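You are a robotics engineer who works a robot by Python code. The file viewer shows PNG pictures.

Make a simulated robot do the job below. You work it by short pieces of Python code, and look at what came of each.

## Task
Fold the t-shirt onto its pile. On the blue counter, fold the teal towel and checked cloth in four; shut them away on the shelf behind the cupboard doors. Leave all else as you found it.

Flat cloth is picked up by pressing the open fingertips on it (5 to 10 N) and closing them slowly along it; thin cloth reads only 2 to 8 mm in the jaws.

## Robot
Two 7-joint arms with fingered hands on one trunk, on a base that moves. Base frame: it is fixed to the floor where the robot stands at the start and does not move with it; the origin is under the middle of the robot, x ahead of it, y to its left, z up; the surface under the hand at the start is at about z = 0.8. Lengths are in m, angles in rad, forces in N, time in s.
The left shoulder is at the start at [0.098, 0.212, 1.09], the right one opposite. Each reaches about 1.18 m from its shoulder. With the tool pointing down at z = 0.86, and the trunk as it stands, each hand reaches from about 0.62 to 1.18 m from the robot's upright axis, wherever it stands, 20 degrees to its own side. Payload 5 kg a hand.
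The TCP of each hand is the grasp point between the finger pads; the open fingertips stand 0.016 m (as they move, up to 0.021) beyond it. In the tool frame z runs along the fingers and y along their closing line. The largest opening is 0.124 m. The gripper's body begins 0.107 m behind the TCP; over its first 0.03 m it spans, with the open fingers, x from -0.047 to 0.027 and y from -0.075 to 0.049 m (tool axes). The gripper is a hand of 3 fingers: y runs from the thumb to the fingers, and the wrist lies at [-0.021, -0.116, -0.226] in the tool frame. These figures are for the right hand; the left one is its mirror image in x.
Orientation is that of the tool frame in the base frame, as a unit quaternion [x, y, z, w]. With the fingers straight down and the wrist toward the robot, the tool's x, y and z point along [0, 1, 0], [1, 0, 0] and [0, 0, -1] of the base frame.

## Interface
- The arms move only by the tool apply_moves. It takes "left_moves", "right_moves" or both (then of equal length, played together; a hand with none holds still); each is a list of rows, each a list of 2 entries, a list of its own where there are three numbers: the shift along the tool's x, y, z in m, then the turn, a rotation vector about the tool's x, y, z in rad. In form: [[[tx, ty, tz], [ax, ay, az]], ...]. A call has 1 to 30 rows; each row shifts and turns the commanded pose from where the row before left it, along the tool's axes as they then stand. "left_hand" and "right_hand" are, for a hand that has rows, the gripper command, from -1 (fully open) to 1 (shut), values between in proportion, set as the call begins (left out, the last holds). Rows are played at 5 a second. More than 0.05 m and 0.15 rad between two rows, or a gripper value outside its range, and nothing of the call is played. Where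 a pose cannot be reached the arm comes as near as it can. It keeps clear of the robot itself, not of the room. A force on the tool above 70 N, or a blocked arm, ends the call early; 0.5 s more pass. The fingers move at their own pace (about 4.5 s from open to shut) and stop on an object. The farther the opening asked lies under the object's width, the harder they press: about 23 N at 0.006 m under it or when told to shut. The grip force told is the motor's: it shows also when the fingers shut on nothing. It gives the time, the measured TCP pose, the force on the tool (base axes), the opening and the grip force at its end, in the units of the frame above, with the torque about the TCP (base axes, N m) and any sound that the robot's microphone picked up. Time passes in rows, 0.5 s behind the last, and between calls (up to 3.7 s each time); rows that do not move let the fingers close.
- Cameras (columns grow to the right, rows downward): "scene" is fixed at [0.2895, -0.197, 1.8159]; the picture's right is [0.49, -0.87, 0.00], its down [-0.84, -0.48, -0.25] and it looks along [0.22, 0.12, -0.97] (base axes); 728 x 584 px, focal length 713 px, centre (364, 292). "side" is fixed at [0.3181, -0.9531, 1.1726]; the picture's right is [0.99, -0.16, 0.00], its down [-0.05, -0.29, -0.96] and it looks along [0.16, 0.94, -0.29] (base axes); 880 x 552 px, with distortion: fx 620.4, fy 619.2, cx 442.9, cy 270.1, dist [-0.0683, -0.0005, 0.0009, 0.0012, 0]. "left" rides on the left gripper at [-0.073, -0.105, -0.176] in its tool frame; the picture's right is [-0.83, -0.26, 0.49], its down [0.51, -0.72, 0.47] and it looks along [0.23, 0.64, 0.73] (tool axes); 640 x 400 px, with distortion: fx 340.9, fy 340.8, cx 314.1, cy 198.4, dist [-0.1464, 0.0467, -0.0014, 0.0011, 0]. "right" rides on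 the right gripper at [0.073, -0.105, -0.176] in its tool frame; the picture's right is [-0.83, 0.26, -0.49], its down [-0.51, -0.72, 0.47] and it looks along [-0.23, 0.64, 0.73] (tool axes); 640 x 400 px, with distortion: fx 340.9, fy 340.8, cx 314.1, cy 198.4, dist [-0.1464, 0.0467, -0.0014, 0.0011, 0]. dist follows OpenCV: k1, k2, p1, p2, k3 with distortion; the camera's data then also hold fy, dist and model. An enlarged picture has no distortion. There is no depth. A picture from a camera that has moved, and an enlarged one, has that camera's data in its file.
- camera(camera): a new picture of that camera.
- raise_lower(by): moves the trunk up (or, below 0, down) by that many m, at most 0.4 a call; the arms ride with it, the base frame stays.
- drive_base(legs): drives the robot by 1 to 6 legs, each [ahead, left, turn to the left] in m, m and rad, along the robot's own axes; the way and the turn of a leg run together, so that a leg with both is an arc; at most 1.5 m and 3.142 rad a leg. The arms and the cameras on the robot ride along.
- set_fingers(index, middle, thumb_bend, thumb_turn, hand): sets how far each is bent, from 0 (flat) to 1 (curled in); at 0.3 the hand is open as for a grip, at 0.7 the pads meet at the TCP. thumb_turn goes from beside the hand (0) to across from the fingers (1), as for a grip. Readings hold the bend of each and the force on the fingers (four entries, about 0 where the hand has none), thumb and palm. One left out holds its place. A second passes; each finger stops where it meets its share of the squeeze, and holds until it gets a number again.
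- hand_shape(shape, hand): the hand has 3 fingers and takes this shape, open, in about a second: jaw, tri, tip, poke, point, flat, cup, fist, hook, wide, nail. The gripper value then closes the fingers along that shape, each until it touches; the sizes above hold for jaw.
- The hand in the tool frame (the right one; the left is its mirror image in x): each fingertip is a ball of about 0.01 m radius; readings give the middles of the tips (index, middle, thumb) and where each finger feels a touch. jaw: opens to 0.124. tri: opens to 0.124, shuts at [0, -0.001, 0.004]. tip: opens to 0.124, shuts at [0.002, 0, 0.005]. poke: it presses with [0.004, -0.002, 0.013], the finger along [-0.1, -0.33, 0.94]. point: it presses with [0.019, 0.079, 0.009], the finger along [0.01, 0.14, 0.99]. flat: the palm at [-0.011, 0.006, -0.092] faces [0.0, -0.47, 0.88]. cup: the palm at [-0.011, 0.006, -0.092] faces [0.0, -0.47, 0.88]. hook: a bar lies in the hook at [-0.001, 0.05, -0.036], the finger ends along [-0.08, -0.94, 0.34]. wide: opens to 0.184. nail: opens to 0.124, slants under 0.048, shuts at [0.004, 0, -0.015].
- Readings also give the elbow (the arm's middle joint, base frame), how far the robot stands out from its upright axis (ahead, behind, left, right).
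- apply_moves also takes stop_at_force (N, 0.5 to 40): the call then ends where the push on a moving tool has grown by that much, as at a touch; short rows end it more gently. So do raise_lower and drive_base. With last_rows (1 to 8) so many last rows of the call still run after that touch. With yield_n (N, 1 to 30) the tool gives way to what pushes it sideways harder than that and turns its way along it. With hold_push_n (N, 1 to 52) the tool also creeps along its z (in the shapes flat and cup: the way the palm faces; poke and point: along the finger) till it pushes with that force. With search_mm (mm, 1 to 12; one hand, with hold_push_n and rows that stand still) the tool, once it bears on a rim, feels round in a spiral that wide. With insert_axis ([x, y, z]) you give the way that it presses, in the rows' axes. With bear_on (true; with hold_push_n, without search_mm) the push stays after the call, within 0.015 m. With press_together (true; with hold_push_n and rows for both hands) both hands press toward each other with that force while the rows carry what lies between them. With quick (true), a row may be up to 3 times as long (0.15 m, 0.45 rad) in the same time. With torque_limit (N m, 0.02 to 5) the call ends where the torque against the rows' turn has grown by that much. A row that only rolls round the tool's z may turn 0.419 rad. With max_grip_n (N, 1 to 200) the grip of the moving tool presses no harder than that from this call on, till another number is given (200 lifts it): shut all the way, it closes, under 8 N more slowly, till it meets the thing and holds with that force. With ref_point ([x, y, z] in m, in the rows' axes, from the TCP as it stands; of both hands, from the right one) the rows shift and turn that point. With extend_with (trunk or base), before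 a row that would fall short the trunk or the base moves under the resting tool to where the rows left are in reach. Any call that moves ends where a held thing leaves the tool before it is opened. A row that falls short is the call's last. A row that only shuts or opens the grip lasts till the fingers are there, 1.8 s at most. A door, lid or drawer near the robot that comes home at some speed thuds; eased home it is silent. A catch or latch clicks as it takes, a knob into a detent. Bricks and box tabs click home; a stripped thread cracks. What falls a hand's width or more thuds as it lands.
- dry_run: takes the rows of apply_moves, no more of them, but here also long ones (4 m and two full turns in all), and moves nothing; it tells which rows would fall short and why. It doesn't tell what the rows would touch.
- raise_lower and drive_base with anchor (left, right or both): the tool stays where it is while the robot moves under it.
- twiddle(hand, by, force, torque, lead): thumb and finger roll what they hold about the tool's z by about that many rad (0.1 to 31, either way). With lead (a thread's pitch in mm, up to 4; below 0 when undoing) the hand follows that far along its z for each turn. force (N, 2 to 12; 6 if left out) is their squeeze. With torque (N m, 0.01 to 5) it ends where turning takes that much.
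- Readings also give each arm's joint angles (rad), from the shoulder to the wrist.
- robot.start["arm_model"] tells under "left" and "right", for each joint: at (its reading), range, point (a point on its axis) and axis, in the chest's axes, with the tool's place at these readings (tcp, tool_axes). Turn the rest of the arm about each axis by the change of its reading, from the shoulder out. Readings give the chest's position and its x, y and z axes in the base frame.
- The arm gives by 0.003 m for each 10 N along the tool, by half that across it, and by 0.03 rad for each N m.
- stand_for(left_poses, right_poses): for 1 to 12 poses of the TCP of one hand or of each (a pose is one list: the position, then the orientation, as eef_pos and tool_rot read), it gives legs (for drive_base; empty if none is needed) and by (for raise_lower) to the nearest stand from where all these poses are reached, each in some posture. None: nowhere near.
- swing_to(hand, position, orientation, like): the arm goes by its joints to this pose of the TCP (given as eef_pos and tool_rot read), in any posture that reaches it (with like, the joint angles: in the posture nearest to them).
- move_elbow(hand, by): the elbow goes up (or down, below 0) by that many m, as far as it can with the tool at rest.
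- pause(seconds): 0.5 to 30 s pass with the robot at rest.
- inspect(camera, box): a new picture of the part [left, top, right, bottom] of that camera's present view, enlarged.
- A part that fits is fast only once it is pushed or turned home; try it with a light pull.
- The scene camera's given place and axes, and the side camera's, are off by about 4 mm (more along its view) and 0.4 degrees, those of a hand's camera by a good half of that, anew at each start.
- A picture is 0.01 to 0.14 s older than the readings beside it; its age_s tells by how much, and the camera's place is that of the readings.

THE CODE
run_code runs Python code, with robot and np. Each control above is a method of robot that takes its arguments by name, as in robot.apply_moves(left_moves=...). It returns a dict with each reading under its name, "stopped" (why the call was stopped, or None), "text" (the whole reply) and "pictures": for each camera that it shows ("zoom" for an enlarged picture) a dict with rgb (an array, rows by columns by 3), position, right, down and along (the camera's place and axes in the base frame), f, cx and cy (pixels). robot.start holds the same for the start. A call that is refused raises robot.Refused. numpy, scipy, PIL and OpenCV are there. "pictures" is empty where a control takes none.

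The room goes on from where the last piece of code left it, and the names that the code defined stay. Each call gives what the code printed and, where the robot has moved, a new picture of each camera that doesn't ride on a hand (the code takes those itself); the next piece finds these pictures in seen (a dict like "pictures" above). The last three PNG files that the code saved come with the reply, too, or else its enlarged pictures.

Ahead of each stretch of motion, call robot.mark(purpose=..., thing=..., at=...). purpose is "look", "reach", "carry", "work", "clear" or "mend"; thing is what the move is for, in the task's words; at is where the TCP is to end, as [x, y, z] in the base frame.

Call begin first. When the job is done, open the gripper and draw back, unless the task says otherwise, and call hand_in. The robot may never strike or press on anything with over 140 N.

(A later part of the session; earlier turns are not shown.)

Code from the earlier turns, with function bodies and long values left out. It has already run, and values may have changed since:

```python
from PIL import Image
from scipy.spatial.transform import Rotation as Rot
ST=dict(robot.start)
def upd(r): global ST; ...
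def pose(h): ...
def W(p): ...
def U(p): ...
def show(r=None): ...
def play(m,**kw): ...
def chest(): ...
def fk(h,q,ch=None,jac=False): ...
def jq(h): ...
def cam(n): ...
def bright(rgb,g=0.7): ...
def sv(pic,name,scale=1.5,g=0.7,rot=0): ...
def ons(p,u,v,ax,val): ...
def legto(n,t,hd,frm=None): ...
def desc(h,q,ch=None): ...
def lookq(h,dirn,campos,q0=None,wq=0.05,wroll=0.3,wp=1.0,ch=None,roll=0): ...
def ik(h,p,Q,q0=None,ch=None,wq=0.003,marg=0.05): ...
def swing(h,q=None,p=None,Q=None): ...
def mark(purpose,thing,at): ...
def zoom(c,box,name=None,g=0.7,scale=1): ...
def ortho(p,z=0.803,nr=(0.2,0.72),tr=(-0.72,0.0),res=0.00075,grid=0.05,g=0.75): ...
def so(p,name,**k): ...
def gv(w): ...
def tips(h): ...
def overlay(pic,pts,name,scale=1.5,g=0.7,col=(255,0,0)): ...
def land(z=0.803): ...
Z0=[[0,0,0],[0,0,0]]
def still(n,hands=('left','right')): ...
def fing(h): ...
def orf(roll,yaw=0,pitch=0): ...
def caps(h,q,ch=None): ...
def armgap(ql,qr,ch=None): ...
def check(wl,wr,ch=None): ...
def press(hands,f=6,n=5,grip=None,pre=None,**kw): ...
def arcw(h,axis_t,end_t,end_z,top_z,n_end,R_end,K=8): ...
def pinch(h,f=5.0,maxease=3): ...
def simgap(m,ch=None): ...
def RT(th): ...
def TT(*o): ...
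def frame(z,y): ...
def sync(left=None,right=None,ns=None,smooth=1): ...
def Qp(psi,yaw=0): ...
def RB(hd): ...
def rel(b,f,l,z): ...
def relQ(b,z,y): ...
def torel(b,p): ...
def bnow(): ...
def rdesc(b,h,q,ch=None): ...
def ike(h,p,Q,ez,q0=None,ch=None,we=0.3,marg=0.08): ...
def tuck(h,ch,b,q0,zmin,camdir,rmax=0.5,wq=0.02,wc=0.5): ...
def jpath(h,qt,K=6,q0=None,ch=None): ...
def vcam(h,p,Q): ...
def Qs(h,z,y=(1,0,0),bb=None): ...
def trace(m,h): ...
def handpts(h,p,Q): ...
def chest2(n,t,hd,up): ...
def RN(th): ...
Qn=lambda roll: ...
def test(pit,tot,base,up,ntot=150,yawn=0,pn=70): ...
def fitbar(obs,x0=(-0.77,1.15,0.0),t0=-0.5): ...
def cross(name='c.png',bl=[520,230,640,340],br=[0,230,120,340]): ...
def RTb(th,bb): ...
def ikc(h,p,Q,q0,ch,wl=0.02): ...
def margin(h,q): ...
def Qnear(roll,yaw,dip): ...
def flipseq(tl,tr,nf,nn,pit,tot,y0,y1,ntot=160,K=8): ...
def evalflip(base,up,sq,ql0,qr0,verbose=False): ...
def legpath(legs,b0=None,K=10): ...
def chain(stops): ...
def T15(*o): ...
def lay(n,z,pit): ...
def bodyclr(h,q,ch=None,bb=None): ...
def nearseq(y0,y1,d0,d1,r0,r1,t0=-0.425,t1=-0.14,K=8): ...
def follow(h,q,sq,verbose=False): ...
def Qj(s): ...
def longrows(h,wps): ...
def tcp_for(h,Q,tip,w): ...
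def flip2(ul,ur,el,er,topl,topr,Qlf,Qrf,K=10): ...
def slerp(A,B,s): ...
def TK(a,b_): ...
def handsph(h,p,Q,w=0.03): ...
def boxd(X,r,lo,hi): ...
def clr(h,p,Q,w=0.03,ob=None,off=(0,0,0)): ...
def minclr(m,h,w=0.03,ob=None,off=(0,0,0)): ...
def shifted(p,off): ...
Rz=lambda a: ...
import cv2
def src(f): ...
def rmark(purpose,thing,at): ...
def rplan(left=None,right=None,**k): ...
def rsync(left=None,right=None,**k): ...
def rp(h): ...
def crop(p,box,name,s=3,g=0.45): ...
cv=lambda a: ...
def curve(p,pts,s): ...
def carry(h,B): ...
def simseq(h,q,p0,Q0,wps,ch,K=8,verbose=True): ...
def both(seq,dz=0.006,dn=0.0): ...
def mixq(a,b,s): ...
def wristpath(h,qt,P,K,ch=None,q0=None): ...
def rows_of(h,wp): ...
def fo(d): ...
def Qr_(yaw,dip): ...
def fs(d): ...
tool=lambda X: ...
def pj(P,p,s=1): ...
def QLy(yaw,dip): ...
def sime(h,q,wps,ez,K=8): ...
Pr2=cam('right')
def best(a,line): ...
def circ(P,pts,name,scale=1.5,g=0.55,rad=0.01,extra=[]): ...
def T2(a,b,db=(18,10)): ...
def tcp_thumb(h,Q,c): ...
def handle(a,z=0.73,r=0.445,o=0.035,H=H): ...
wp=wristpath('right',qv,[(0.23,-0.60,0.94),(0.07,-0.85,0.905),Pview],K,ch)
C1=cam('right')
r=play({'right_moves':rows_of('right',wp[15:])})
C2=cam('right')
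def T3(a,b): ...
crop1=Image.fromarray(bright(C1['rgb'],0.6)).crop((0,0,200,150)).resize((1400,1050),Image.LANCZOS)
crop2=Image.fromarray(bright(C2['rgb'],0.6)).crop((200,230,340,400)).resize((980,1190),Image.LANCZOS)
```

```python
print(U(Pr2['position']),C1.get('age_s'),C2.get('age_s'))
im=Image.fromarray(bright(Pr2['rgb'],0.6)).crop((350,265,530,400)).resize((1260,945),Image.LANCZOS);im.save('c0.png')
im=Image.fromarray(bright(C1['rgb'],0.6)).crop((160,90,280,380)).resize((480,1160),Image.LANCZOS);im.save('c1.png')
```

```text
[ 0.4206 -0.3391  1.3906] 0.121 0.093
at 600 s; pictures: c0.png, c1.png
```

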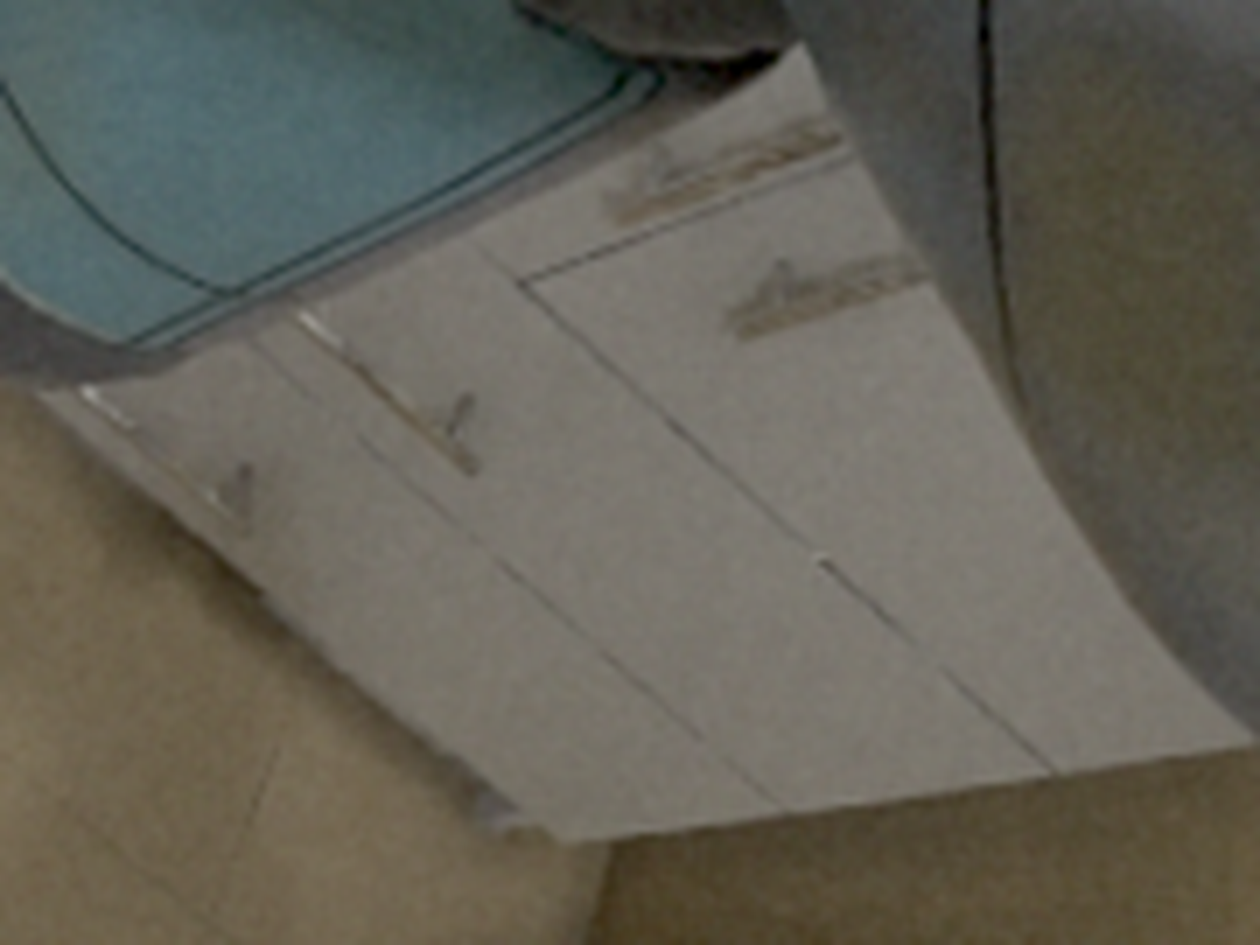

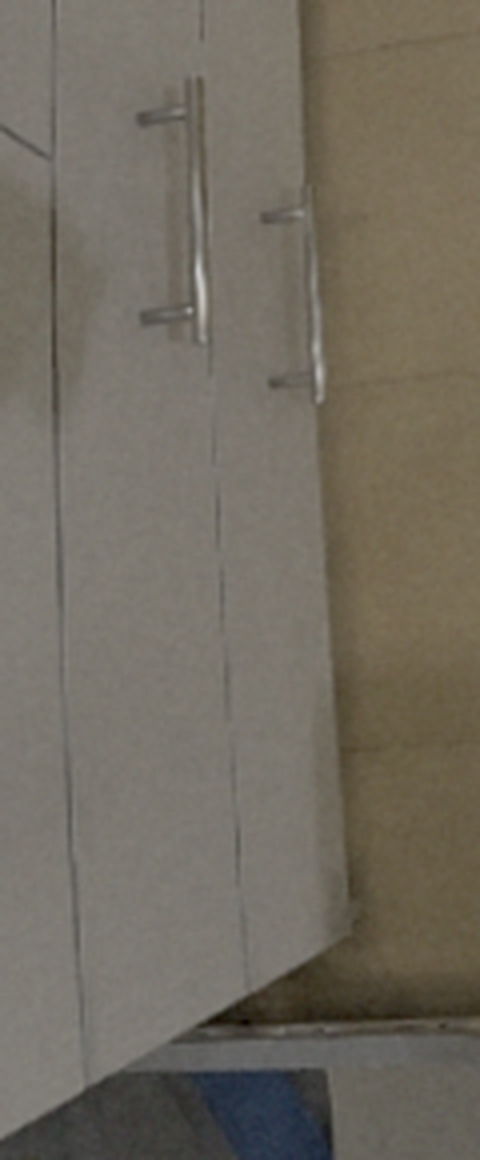

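```python
c0=lambda u,v:(Pr2,350+u/7-0.43,265+v/7-0.43)
c1=lambda u,v:(C1,u/2-0.25,v/2-0.25);c2=lambda u,v:(C2,u/2-0.25,v/2-0.25)
for nm,a,b,c in [('seam bottom',c0(521,285),c1(346,259),c2(545,650)),('L bar bottom',c0(612,218),c1(313,254),c2(524,642)),('R bar bottom',c0(735,335),c1(315,161),c2(553,526)),('drawer bar end',c0(476,472),c1(417,218),None),('drawer post',c0(467,398),c1(390,239),None),('drawer2 post',c0(246,468),c1(451,289),None),('bottom right corner',c0(565,843),c1(465,88),None)]:
    print(nm,'0+1',TT(a,b),'' if c is None else ('0+2',TT(a,c)))
print('foot',U(ons(Pr2,350+485/7,265+825/7,2,0)*0+W(ons(Pr2,350+485/7,265+825/7,2,0))))
```

```text
seam bottom 0+1 (array([-0.2984, -1.2662,  0.3754]), [0.0064, 0.0064]) ('0+2', (array([-0.2747, -1.2302,  0.4119]), [0.0028, 0.0028]))
L bar bottom 0+1 (array([-0.2463, -1.2256,  0.5102]), [0.0046, 0.0046]) ('0+2', (array([-0.2229, -1.1896,  0.5437]), [0.0014, 0.0014]))
R bar bottom 0+1 (array([-0.3661, -1.2394,  0.4932]), [0.0023, 0.0023]) ('0+2', (array([-0.3313, -1.1938,  0.5381]), [0.0019, 0.0019]))
drawer bar end 0+1 (array([-0.3939, -1.2214,  0.2629]), [0.0042, 0.0042]) 
drawer post 0+1 (array([-0.3714, -1.266 ,  0.2586]), [0.005, 0.005]) 
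drawer2 post 0+1 (array([-0.3651, -1.2593,  0.0443]), [0.0084, 0.0084]) 
bottom right corner 0+1 (array([-0.8547, -1.2769, -0.0919]), [0.0014, 0.0014]) 
foot [-0.7024 -1.1856  0.    ]
at 600 s; pictures: none, as the robot has not moved
```

```python
C3=cam('right');print(U(C3['position'])-U(C2['position']),np.degrees(np.linalg.norm(np.cross(C3['along'],C2['along']))),C3.get('age_s'))
a=cv2.cvtColor(C2['rgb'],cv2.COLOR_RGB2GRAY).astype(np.float32);b=cv2.cvtColor(C3['rgb'],cv2.COLOR_RGB2GRAY).astype(np.float32)
for box in ((222,295,280,335),(275,350,340,398)):
    x0,y0,x1,y1=box;print(cv2.phaseCorrelate(a[y0:y1,x0:x1],b[y0:y1,x0:x1]))
z3=zoom('right',[200,230,370,400],'z3.png',0.6,2)
```

```text
[0. 0. 0.] 0.0 0.093
((-0.04072557585522674, 0.09657878971902178), 1.0360908675193787)
((-0.0022770132873759508, 0.004451318835439366), 0.930461156492432)
at 600 s; pictures: z3.png
```

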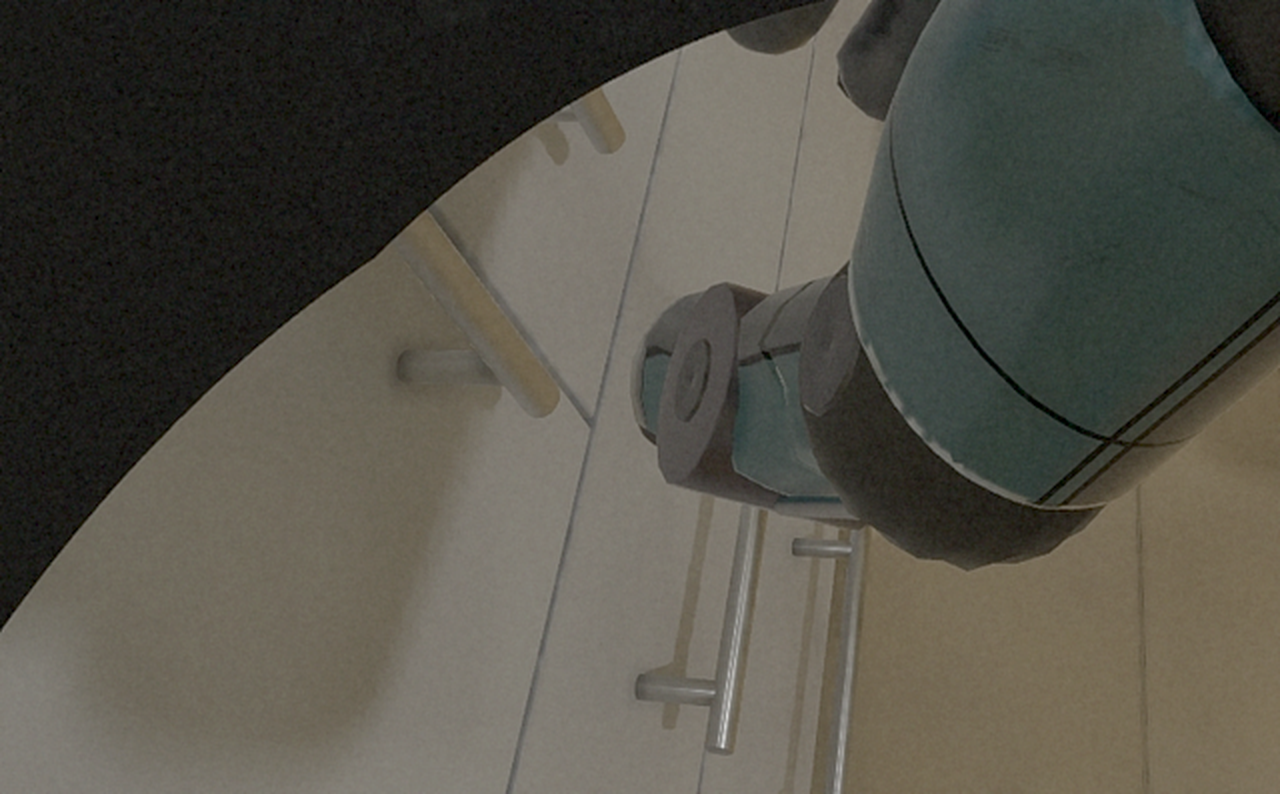

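```python
print('Pr2 corner',ons(Pr2,350+565/7-.43,265+843/7-.43,2,0.076),'C1 corner',ons(C1,492/2,650/2,2,0.076))
for t in (-1.16,-1.174,-1.19): print(t,ons(z3,540/2,405/2,1,t),ons(C1,311/2,253/2,1,t),ons(C1,170/2,165/2,1,t))
QH=Qr_(-92,52)
Ppre=np.array((-0.198,-1.10,0.755))
m=rplan(right=[(Ppre,QH)],step=0.025)
q,e=ik('right',W(Ppre),QH,jq('right'),chest());print(q.round(2),U(fk('right',q,chest())[2][3]).round(2))
OB5={'cup':([-0.75,-1.6,0],[0.25,-1.178,0.84])};print(minclr(m,'right',0.05,OB5))
r=robot.dry_run(**m);print(r['text'][:60])
if 'every row' in r['text']:
    r=play(m,right_hand=gv(0.05));show(r);print(jq('right').round(2))
    C4=cam('right');sv(C4,'c4.png',2);z4=zoom('right',[120,150,420,400],'z4.png',0.6,2)
```

```text
Pr2 corner [-0.7087 -1.1708  0.076 ] C1 corner [ 0.2474 -1.2162  0.076 ]
-1.16 [-0.1928 -1.16    0.6075] [-0.1921 -1.16    0.6153] [-0.1937 -1.16    0.7787]
-1.174 [-0.2049 -1.174   0.5797] [-0.2023 -1.174   0.5944] [-0.204  -1.174   0.7647]
-1.19 [-0.2188 -1.19    0.5479] [-0.214  -1.19    0.5706] [-0.2158 -1.19    0.7486]
[ 1.36  1.4  -2.33  2.11 -2.06  1.48  1.34] [-0.16 -1.2   1.28]
{'cup': 0.059}
every row is in reach
right fingertips at the last pose, as 
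stopped: None | clock 601.8 | sound []
left room [ 0.1161 -0.2236  0.9131] z-ax [ 0.49 -0.2  -0.85] y-ax [ 0.79 -0.32  0.53] F [-0.7  0.1 -0.9] w 0.0252 gf 0.0 elb [-0.33  0.16  1.28]
right room [-0.1981 -1.1     0.7551] z-ax [-0.02 -0.62 -0.78] y-ax [-1.    0.04 -0.  ] F [2.3 2.7 1.3] w 0.0486 gf 0.0 elb [-0.17 -1.2   1.27]
base room [-0.3344 -0.5304] 4.9 chest [-0.3194 -0.531   1.3506] out [0.52, 0.26, 0.77, 0.77]
[ 1.17  1.42 -2.12  2.11 -2.09  1.52  1.32]
at 602 s; pictures: scene, side, c4.png, z4.png
```

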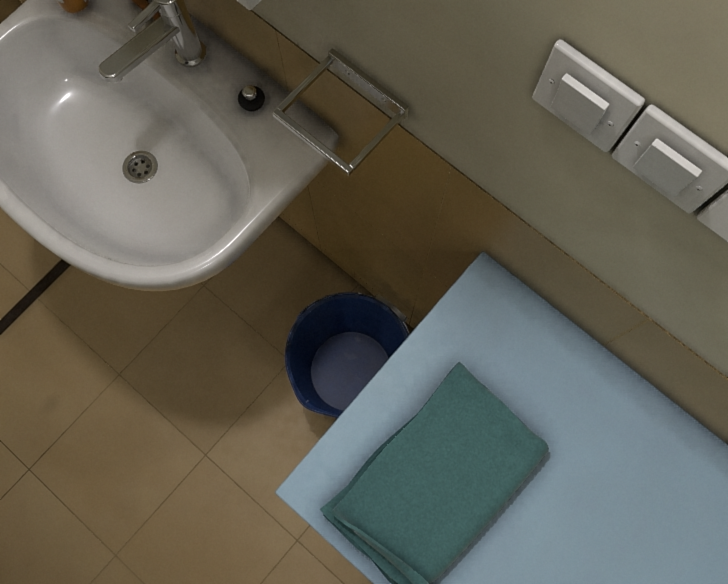

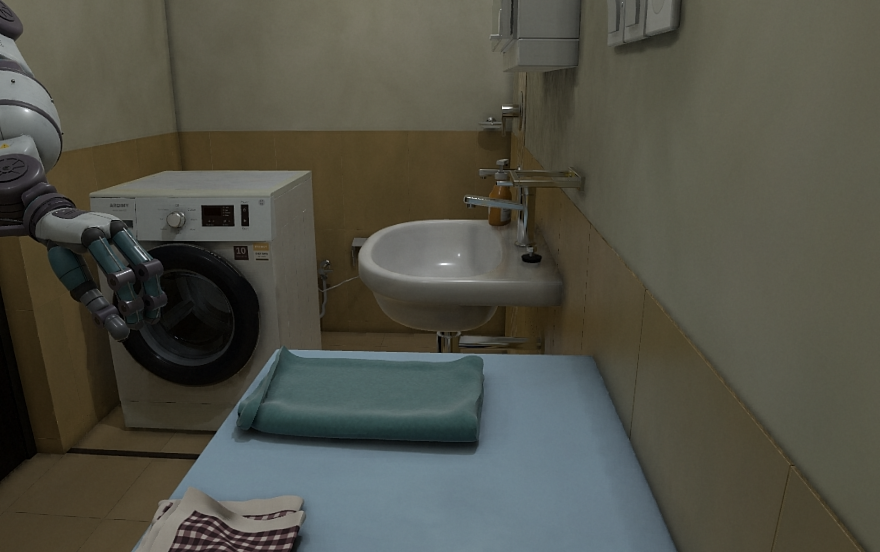

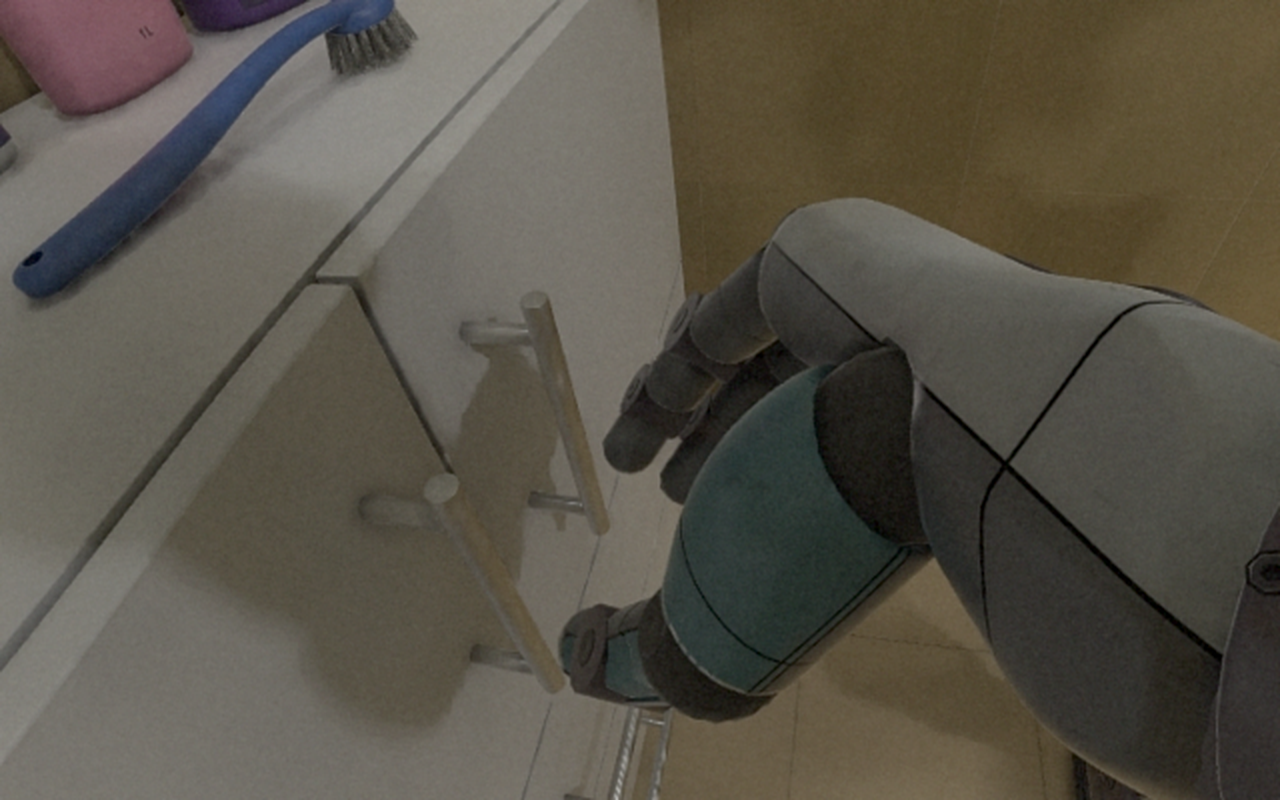

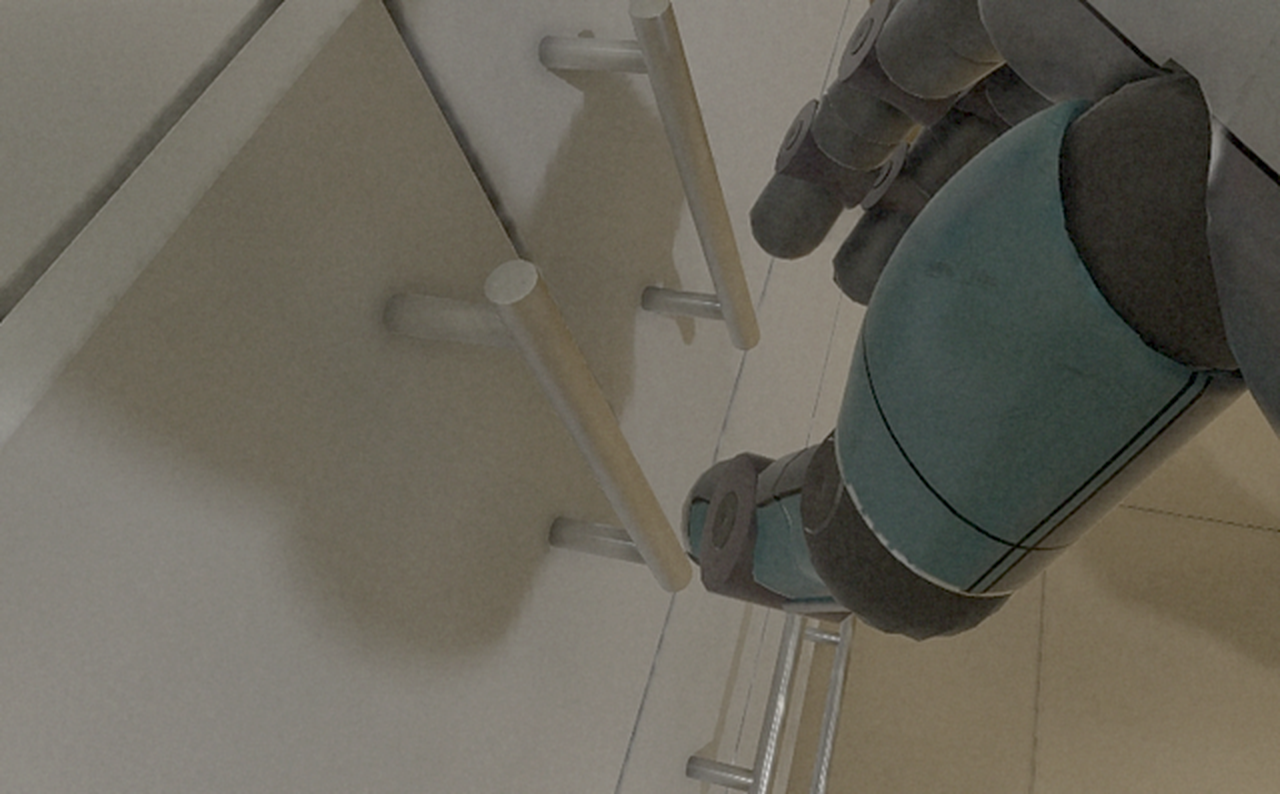

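```python
Z4=lambda u,v:(z4,u/2-.25,v/2-.25);Z3=lambda u,v:(z3,u/2-.25,v/2-.25);c4=lambda u,v:(C4,u/2-.25,v/2-.25)
print('bar bottom 4+3',TT(Z4(674,574),Z3(540,402)),'4+1',TT(Z4(674,574),c1(309,251)))
print('bottom post 4+3',TT(Z4(560,532),Z3(408,367)),'4+1',TT(Z4(560,532),c1(262,253)))
print('R bottom 4+3',TT(Z4(745,338),Z3(609,140)),'4+1',TT(Z4(745,338),c1(312,157)))
print('bar top 4+1',TT(Z4(511,283),c1(168,166)),'top post',TT(Z4(400,314),c1(146,189)))
print('seam top 4+1',TT(c4(354,282),c1(71,78)),'back',TT(c4(317,279),c1(49,84)))
print(U(C4['position']))
```

```text
bar bottom 4+3 (array([-0.1933, -1.1581,  0.611 ]), [0.0011, 0.0011]) 4+1 (array([-0.1871, -1.1508,  0.6323]), [0.0007, 0.0007])
bottom post 4+3 (array([-0.1922, -1.1918,  0.6338]), [0.0011, 0.0011]) 4+1 (array([-0.1868, -1.1855,  0.6478]), [0.0019, 0.0019])
R bottom 4+3 (array([-0.2811, -1.1549,  0.6183]), [0.0005, 0.0005]) 4+1 (array([-0.2738, -1.15  ,  0.633 ]), [0.0008, 0.0008])
bar top 4+1 (array([-0.1802, -1.1427,  0.7981]), [0.0005, 0.0005]) top post (array([-0.1761, -1.1697,  0.7873]), [0.0013, 0.0013])
seam top 4+1 (array([-0.2308, -1.1863,  0.8299]), [0.0027, 0.0027]) back (array([-0.2262, -1.196 ,  0.8345]), [0.0033, 0.0033])
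[-0.0933 -1.0516  0.9383]
at 602 s; pictures: none, as the robot has not moved
```

```python
for t in (-1.14,-1.15,-1.16,-1.17):
    o=lambda a,tt=t:ons(a[0],a[1],a[2],1,tt)
    L1=[o(c1(168,166)),o(c1(309,251)),o(c1(184,47)),o(c1(312,157))];L4=[o(Z4(511,283)),o(Z4(674,574)),o(c4(534,299)),o(Z4(745,338))]
    print(t,'len',round(L1[0][2]-L1[1][2],4),round(L4[0][2]-L4[1][2],4),'sep top',round(L1[0][0]-L1[2][0],4),round(L4[0][0]-L4[2][0],4),'sep bot',round(L1[1][0]-L1[3][0],4),round(L4[1][0]-L4[3][0],4),'C4 top',L4[0],'bot',L4[1])
```

```text
-1.14 len 0.152 0.1373 sep top 0.0892 0.0772 sep bot 0.0862 0.077 C4 top [-0.1781 -1.14    0.8022] bot [-0.1776 -1.14    0.6649]
-1.15 len 0.1568 0.1529 sep top 0.092 0.0859 sep bot 0.089 0.0857 C4 top [-0.1877 -1.15    0.7868] bot [-0.1872 -1.15    0.634 ]
-1.16 len 0.1617 0.1684 sep top 0.0948 0.0946 sep bot 0.0917 0.0944 C4 top [-0.1973 -1.16    0.7715] bot [-0.1967 -1.16    0.6031]
-1.17 len 0.1665 0.1839 sep top 0.0976 0.1033 sep bot 0.0945 0.1031 C4 top [-0.2069 -1.17    0.7561] bot [-0.2062 -1.17    0.5721]
at 602 s; pictures: none, as the robot has not moved
```

```python
QH=Qr_(-91,50)
Pg=np.array((-0.192,-1.158,0.712))
m=rplan(right=[((-0.193,-1.13,0.728),QH),(Pg,QH)],step=0.015,smooth=0.01)
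F0=U(ST['right_ft_force']).copy()
r=play(m,right_hand=gv(0.04),stop_at_force=6);show(r);print(jq('right').round(2))
C5=cam('right');z5=zoom('right',[150,150,420,400]);circ(z5,[U(t) for t in tips('right')],'z5.png',2,extra=[(-0.192,-1.155,z) for z in (0.779,0.74,0.712,0.66,0.619)])
```

```text
stopped: None | clock 605.1 | sound []
left room [ 0.1162 -0.2237  0.9133] z-ax [ 0.49 -0.2  -0.85] y-ax [ 0.79 -0.32  0.53] F [-0.7  0.1 -0.9] w 0.0252 gf 0.0 elb [-0.33  0.16  1.28]
right room [-0.192  -1.158   0.7119] z-ax [-0.01 -0.64 -0.77] y-ax [-1.    0.02 -0.  ] F [2.4 2.9 1.2] w 0.0377 gf 0.1 elb [-0.17 -1.2   1.26]
base room [-0.3344 -0.5304] 4.9 chest [-0.3195 -0.5311  1.3506] out [0.52, 0.26, 0.77, 0.76]
[ 1.12  1.4  -2.12  1.94 -2.1   1.43  1.23]
at 605 s; pictures: scene, side, z5.png
```

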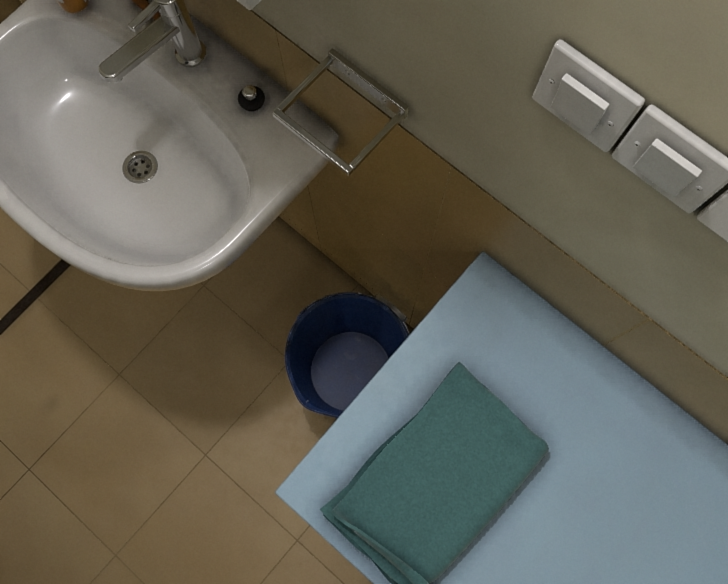

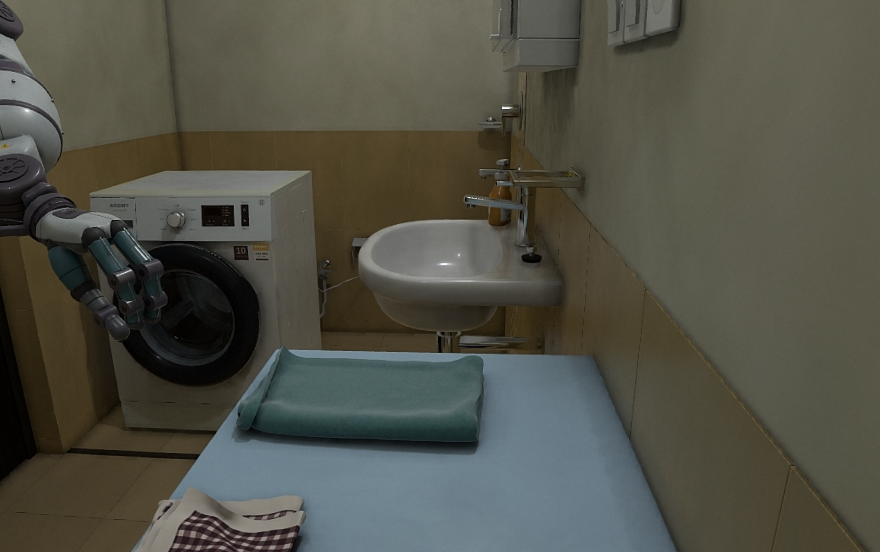

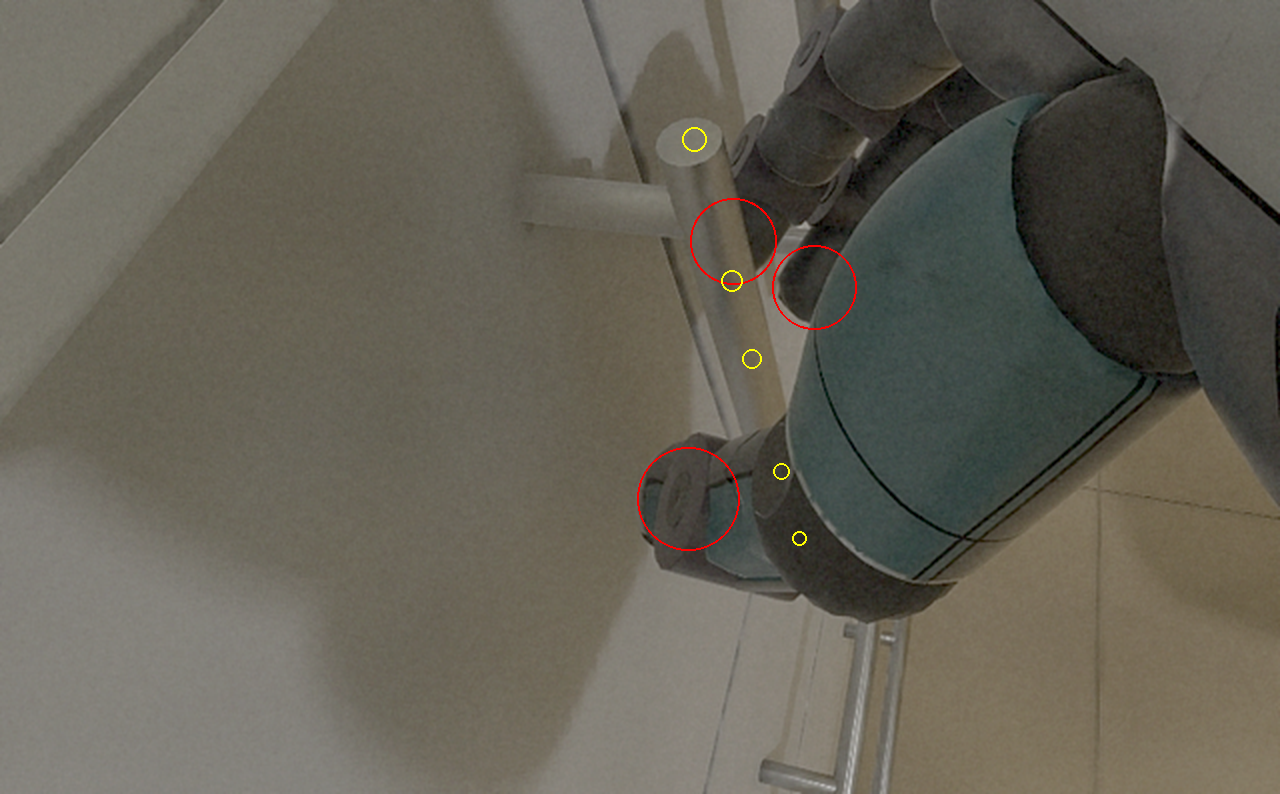

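```python
r=upd(robot.apply_moves(right_moves=[Z0]*6,right_hand=1.0));show(r);print(ST['right_finger forces'],U(ST['right_ft_force'])-F0)
Hh=np.array([0.232,-1.199,0.0]);P0=rp('right');Q0=pose('right')[1]
def arc(a,dip=0,P0=P0,Q0=Q0,Hh=Hh): 
    return (Hh+Rz(-a).apply(P0-Hh),Rz(-a)*Q0*Rot.from_rotvec([0,np.radians(dip),0]))
if 0.005<ST['right_grip_width']<0.02:
    angs=[0.4,1,1.8,3,4.5,6.5,9,12,15,18,20]
    wpA=[arc(a) for a in angs];m={'right_moves':rows_of('right',[(W(p),Q) for p,Q in wpA])}
    rmark('work','cupboard door',arc(78)[0])
    r=play(m,yield_n=6);show(r);print(r['text'][:600]);print(ST['right_finger forces'],U(ST['right_ft_force'])-F0,'planned',wpA[-1][0],jq('right').round(2))
    C6=cam('right');sv(C6,'c6.png',2)
```

```text
stopped: None | clock 607.9 | sound []
left room [ 0.116  -0.2239  0.9135] z-ax [ 0.49 -0.2  -0.85] y-ax [ 0.78 -0.32  0.53] F [-0.7  0.1 -0.8] w 0.0252 gf 0.2 elb [-0.33  0.16  1.28]
right room [-0.193  -1.1581  0.7117] z-ax [-0.01 -0.64 -0.77] y-ax [-1.    0.02  0.  ] F [-0.8  1.3  1.4] w 0.0036 gf 23.2 elb [-0.17 -1.2   1.26]
base room [-0.3344 -0.5304] 4.9 chest [-0.3198 -0.5312  1.3506] out [0.52, 0.26, 0.77, 0.76]
[12.3, 9.4, 0.1, 0.0, 18.0, 0.1] [-3.0759 -1.4383  0.1   ]
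at 608 s; pictures: scene, side
```

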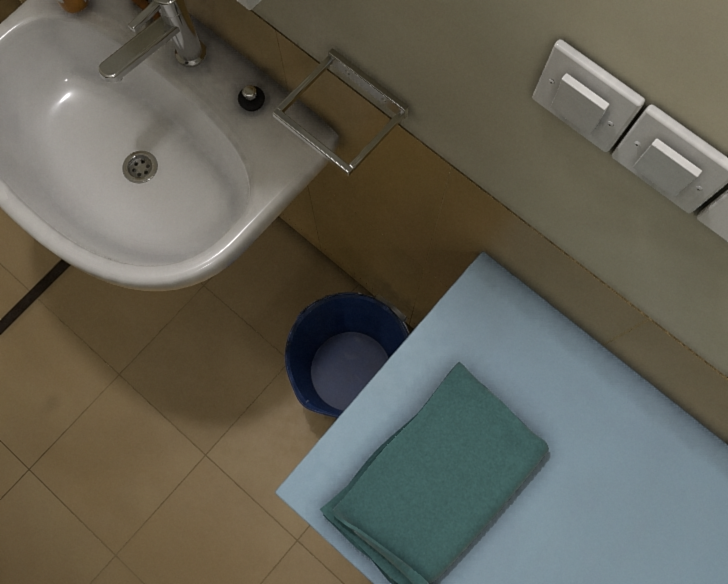

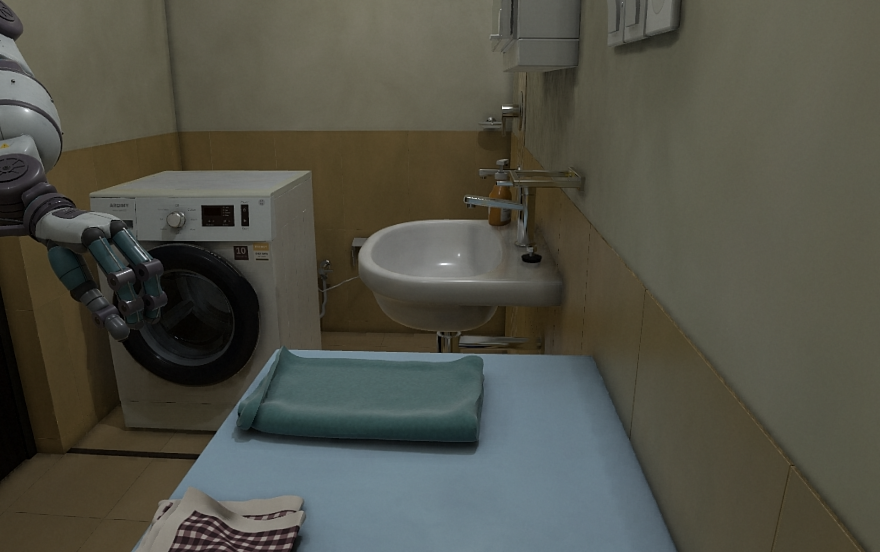

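```python
angs=[0.4,1,1.8,3,4.5,6.5,9,12,15,18,20]
wpA=[arc(a) for a in angs];m={'right_moves':rows_of('right',[(W(p),Q) for p,Q in wpA])}
rmark('work','cupboard door',arc(78)[0])
r=play(m,yield_n=7);show(r);print(r['text'][:300]);print(ST['right_finger forces'],U(ST['right_ft_force'])-F0,'planned',wpA[-1][0],jq('right').round(2))
C6=cam('right');sv(C6,'c6.png',2)
```

```text
stopped: None | clock 610.6 | sound []
left room [ 0.1161 -0.2233  0.9132] z-ax [ 0.49 -0.2  -0.85] y-ax [ 0.78 -0.32  0.53] F [-0.6  0.1 -0.9] w 0.0252 gf 0.0 elb [-0.33  0.16  1.28]
right room [-0.1539 -1.0133  0.7125] z-ax [-0.23 -0.6  -0.77] y-ax [-0.93  0.36  0.  ] F [-2.1  5.2  2.9] w 0.0034 gf 22.9 elb [-0.11 -1.17  1.21]
base room [-0.3343 -0.5304] 4.9 chest [-0.3196 -0.5305  1.3505] out [0.52, 0.26, 0.77, 0.74]
clock: 610.6
left_eef_pos: [0.0695, -0.2419, 0.9132]
left_tool_rot: [0.847, 0.454, 0.131, 0.243]
left_ft_force: [-0.6, 0.2, -0.9]
left_ft_torque: [-0.12, -0.12, 0.06]
left_grip_width: 0.0252
left_finger_force: 0.0
left_shape: jaw
left_bend: [0.62, 0.62, 0.62, 1.0]
left_finger forces: [0.0, 0.0, 0.0,
[13.3, 12.8, 0.0, 0.0, 17.9, 0.0] [-4.3787  2.4812  1.6   ] planned [-0.1533 -1.0153  0.7117] [ 1.11  1.23 -1.96  1.94 -1.74  1.47  1.51]
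at 611 s; pictures: scene, side, c6.png
```

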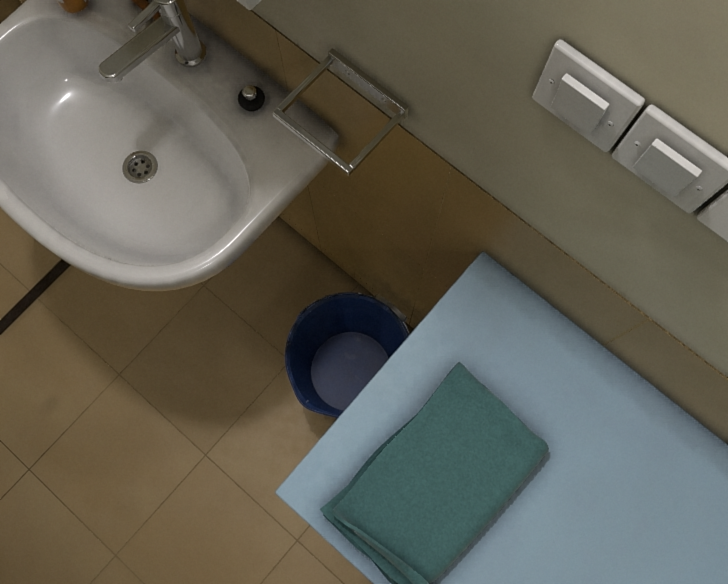

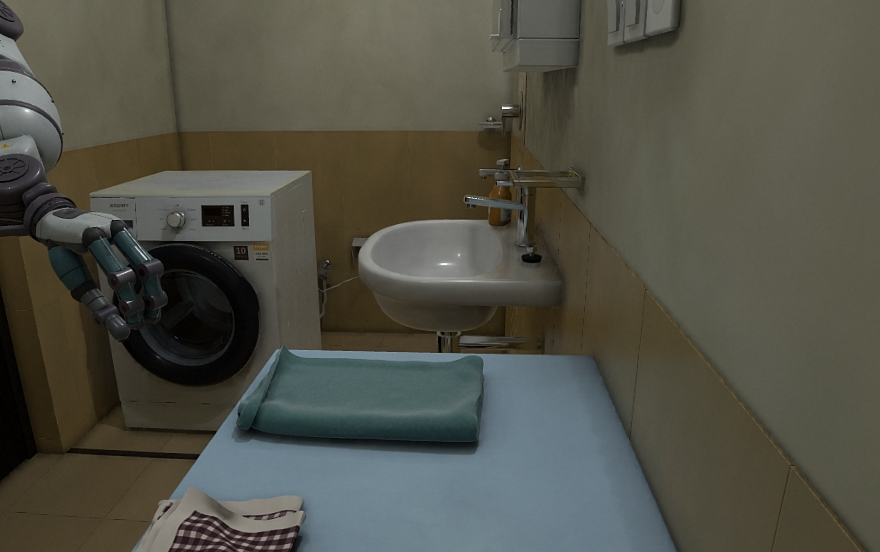

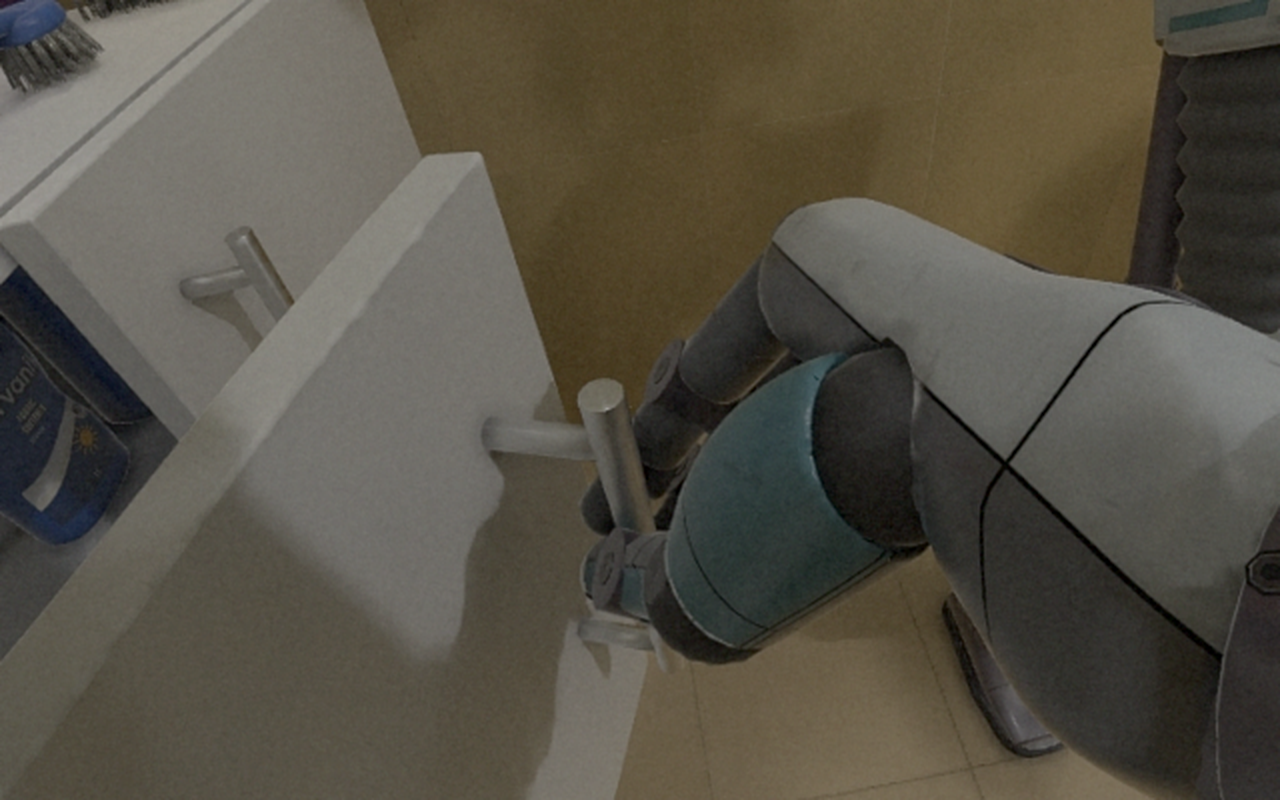

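```python
angs=[22.5,26,30,34.5,39,43.5,48,52.5,57,61.5,66,70,73,75.5,77]
P1=rp('right');Q1=pose('right')[1]
wpA=[arc(a-20,-8*(a-20)/57,P1,Q1) for a in angs];m={'right_moves':rows_of('right',[(W(p),Q) for p,Q in wpA])}
OB6={'counter':([0.22,-0.688,0.76],[0.69,-0.058,0.81]),'pshelf':([0.44,-0.93,0.80],[0.69,-0.68,0.94])}
print(minclr(m,'right',0.012,OB6));r=robot.dry_run(**m);print(r['text'][:60])
q=jq('right');ch=chest()
for p,Q in wpA[2::4]:
    q,e=ik('right',W(p),Q,q,ch);pts=fk('right',q,ch)[2];print(q.round(2),U(pts[3]).round(2),U(pts[5]).round(3))
if 'every row' in r['text']:
    r=play(m,yield_n=7);show(r);print(ST['right_finger forces'],U(ST['right_ft_force'])-F0,'planned',wpA[-1][0],jq('right').round(2))
    C7=cam('right');sv(C7,'c7.png',2)
```

```text
{'counter': 0.019, 'pshelf': 0.045}
every row is in reach
right fingertips at the last pose, as 
[ 1.13  1.16 -1.89  1.89 -1.57  1.44  1.6 ] [-0.08 -1.15  1.19] [ 0.065 -0.875  0.876]
[ 1.15  1.03 -1.76  1.73 -1.32  1.38  1.72] [-0.04 -1.11  1.17] [ 0.167 -0.844  0.883]
[ 1.18  0.92 -1.65  1.49 -1.13  1.33  1.8 ] [ 0.   -1.08  1.15] [ 0.273 -0.844  0.889]
[ 1.19  0.85 -1.58  1.31 -1.04  1.31  1.83] [ 0.02 -1.05  1.14] [ 0.335 -0.86   0.893]
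stopped: None | clock 614.1 | sound []
left room [ 0.1161 -0.2233  0.9131] z-ax [ 0.49 -0.2  -0.85] y-ax [ 0.79 -0.32  0.53] F [-0.7  0.1 -0.7] w 0.0252 gf 0.1 elb [-0.33  0.16  1.28]
right room [ 0.1773 -0.7688  0.715 ] z-ax [-0.51 -0.11 -0.85] y-ax [-0.22  0.97  0.01] F [2.8 6.4 1.6] w 0.0041 gf 23.2 elb [ 0.02 -1.05  1.13]
base room [-0.3344 -0.5304] 4.9 chest [-0.3195 -0.5305  1.3505] out [0.69, 0.26, 0.77, 0.63]
[13.0, 12.5, 0.0, 0.1, 17.0, 0.0] [0.4824 3.6684 0.3   ] planned [ 0.1776 -0.7742  0.7125] [ 1.16  0.85 -1.53  1.32 -1.07  1.33  1.83]
at 614 s; pictures: scene, side, c7.png
```

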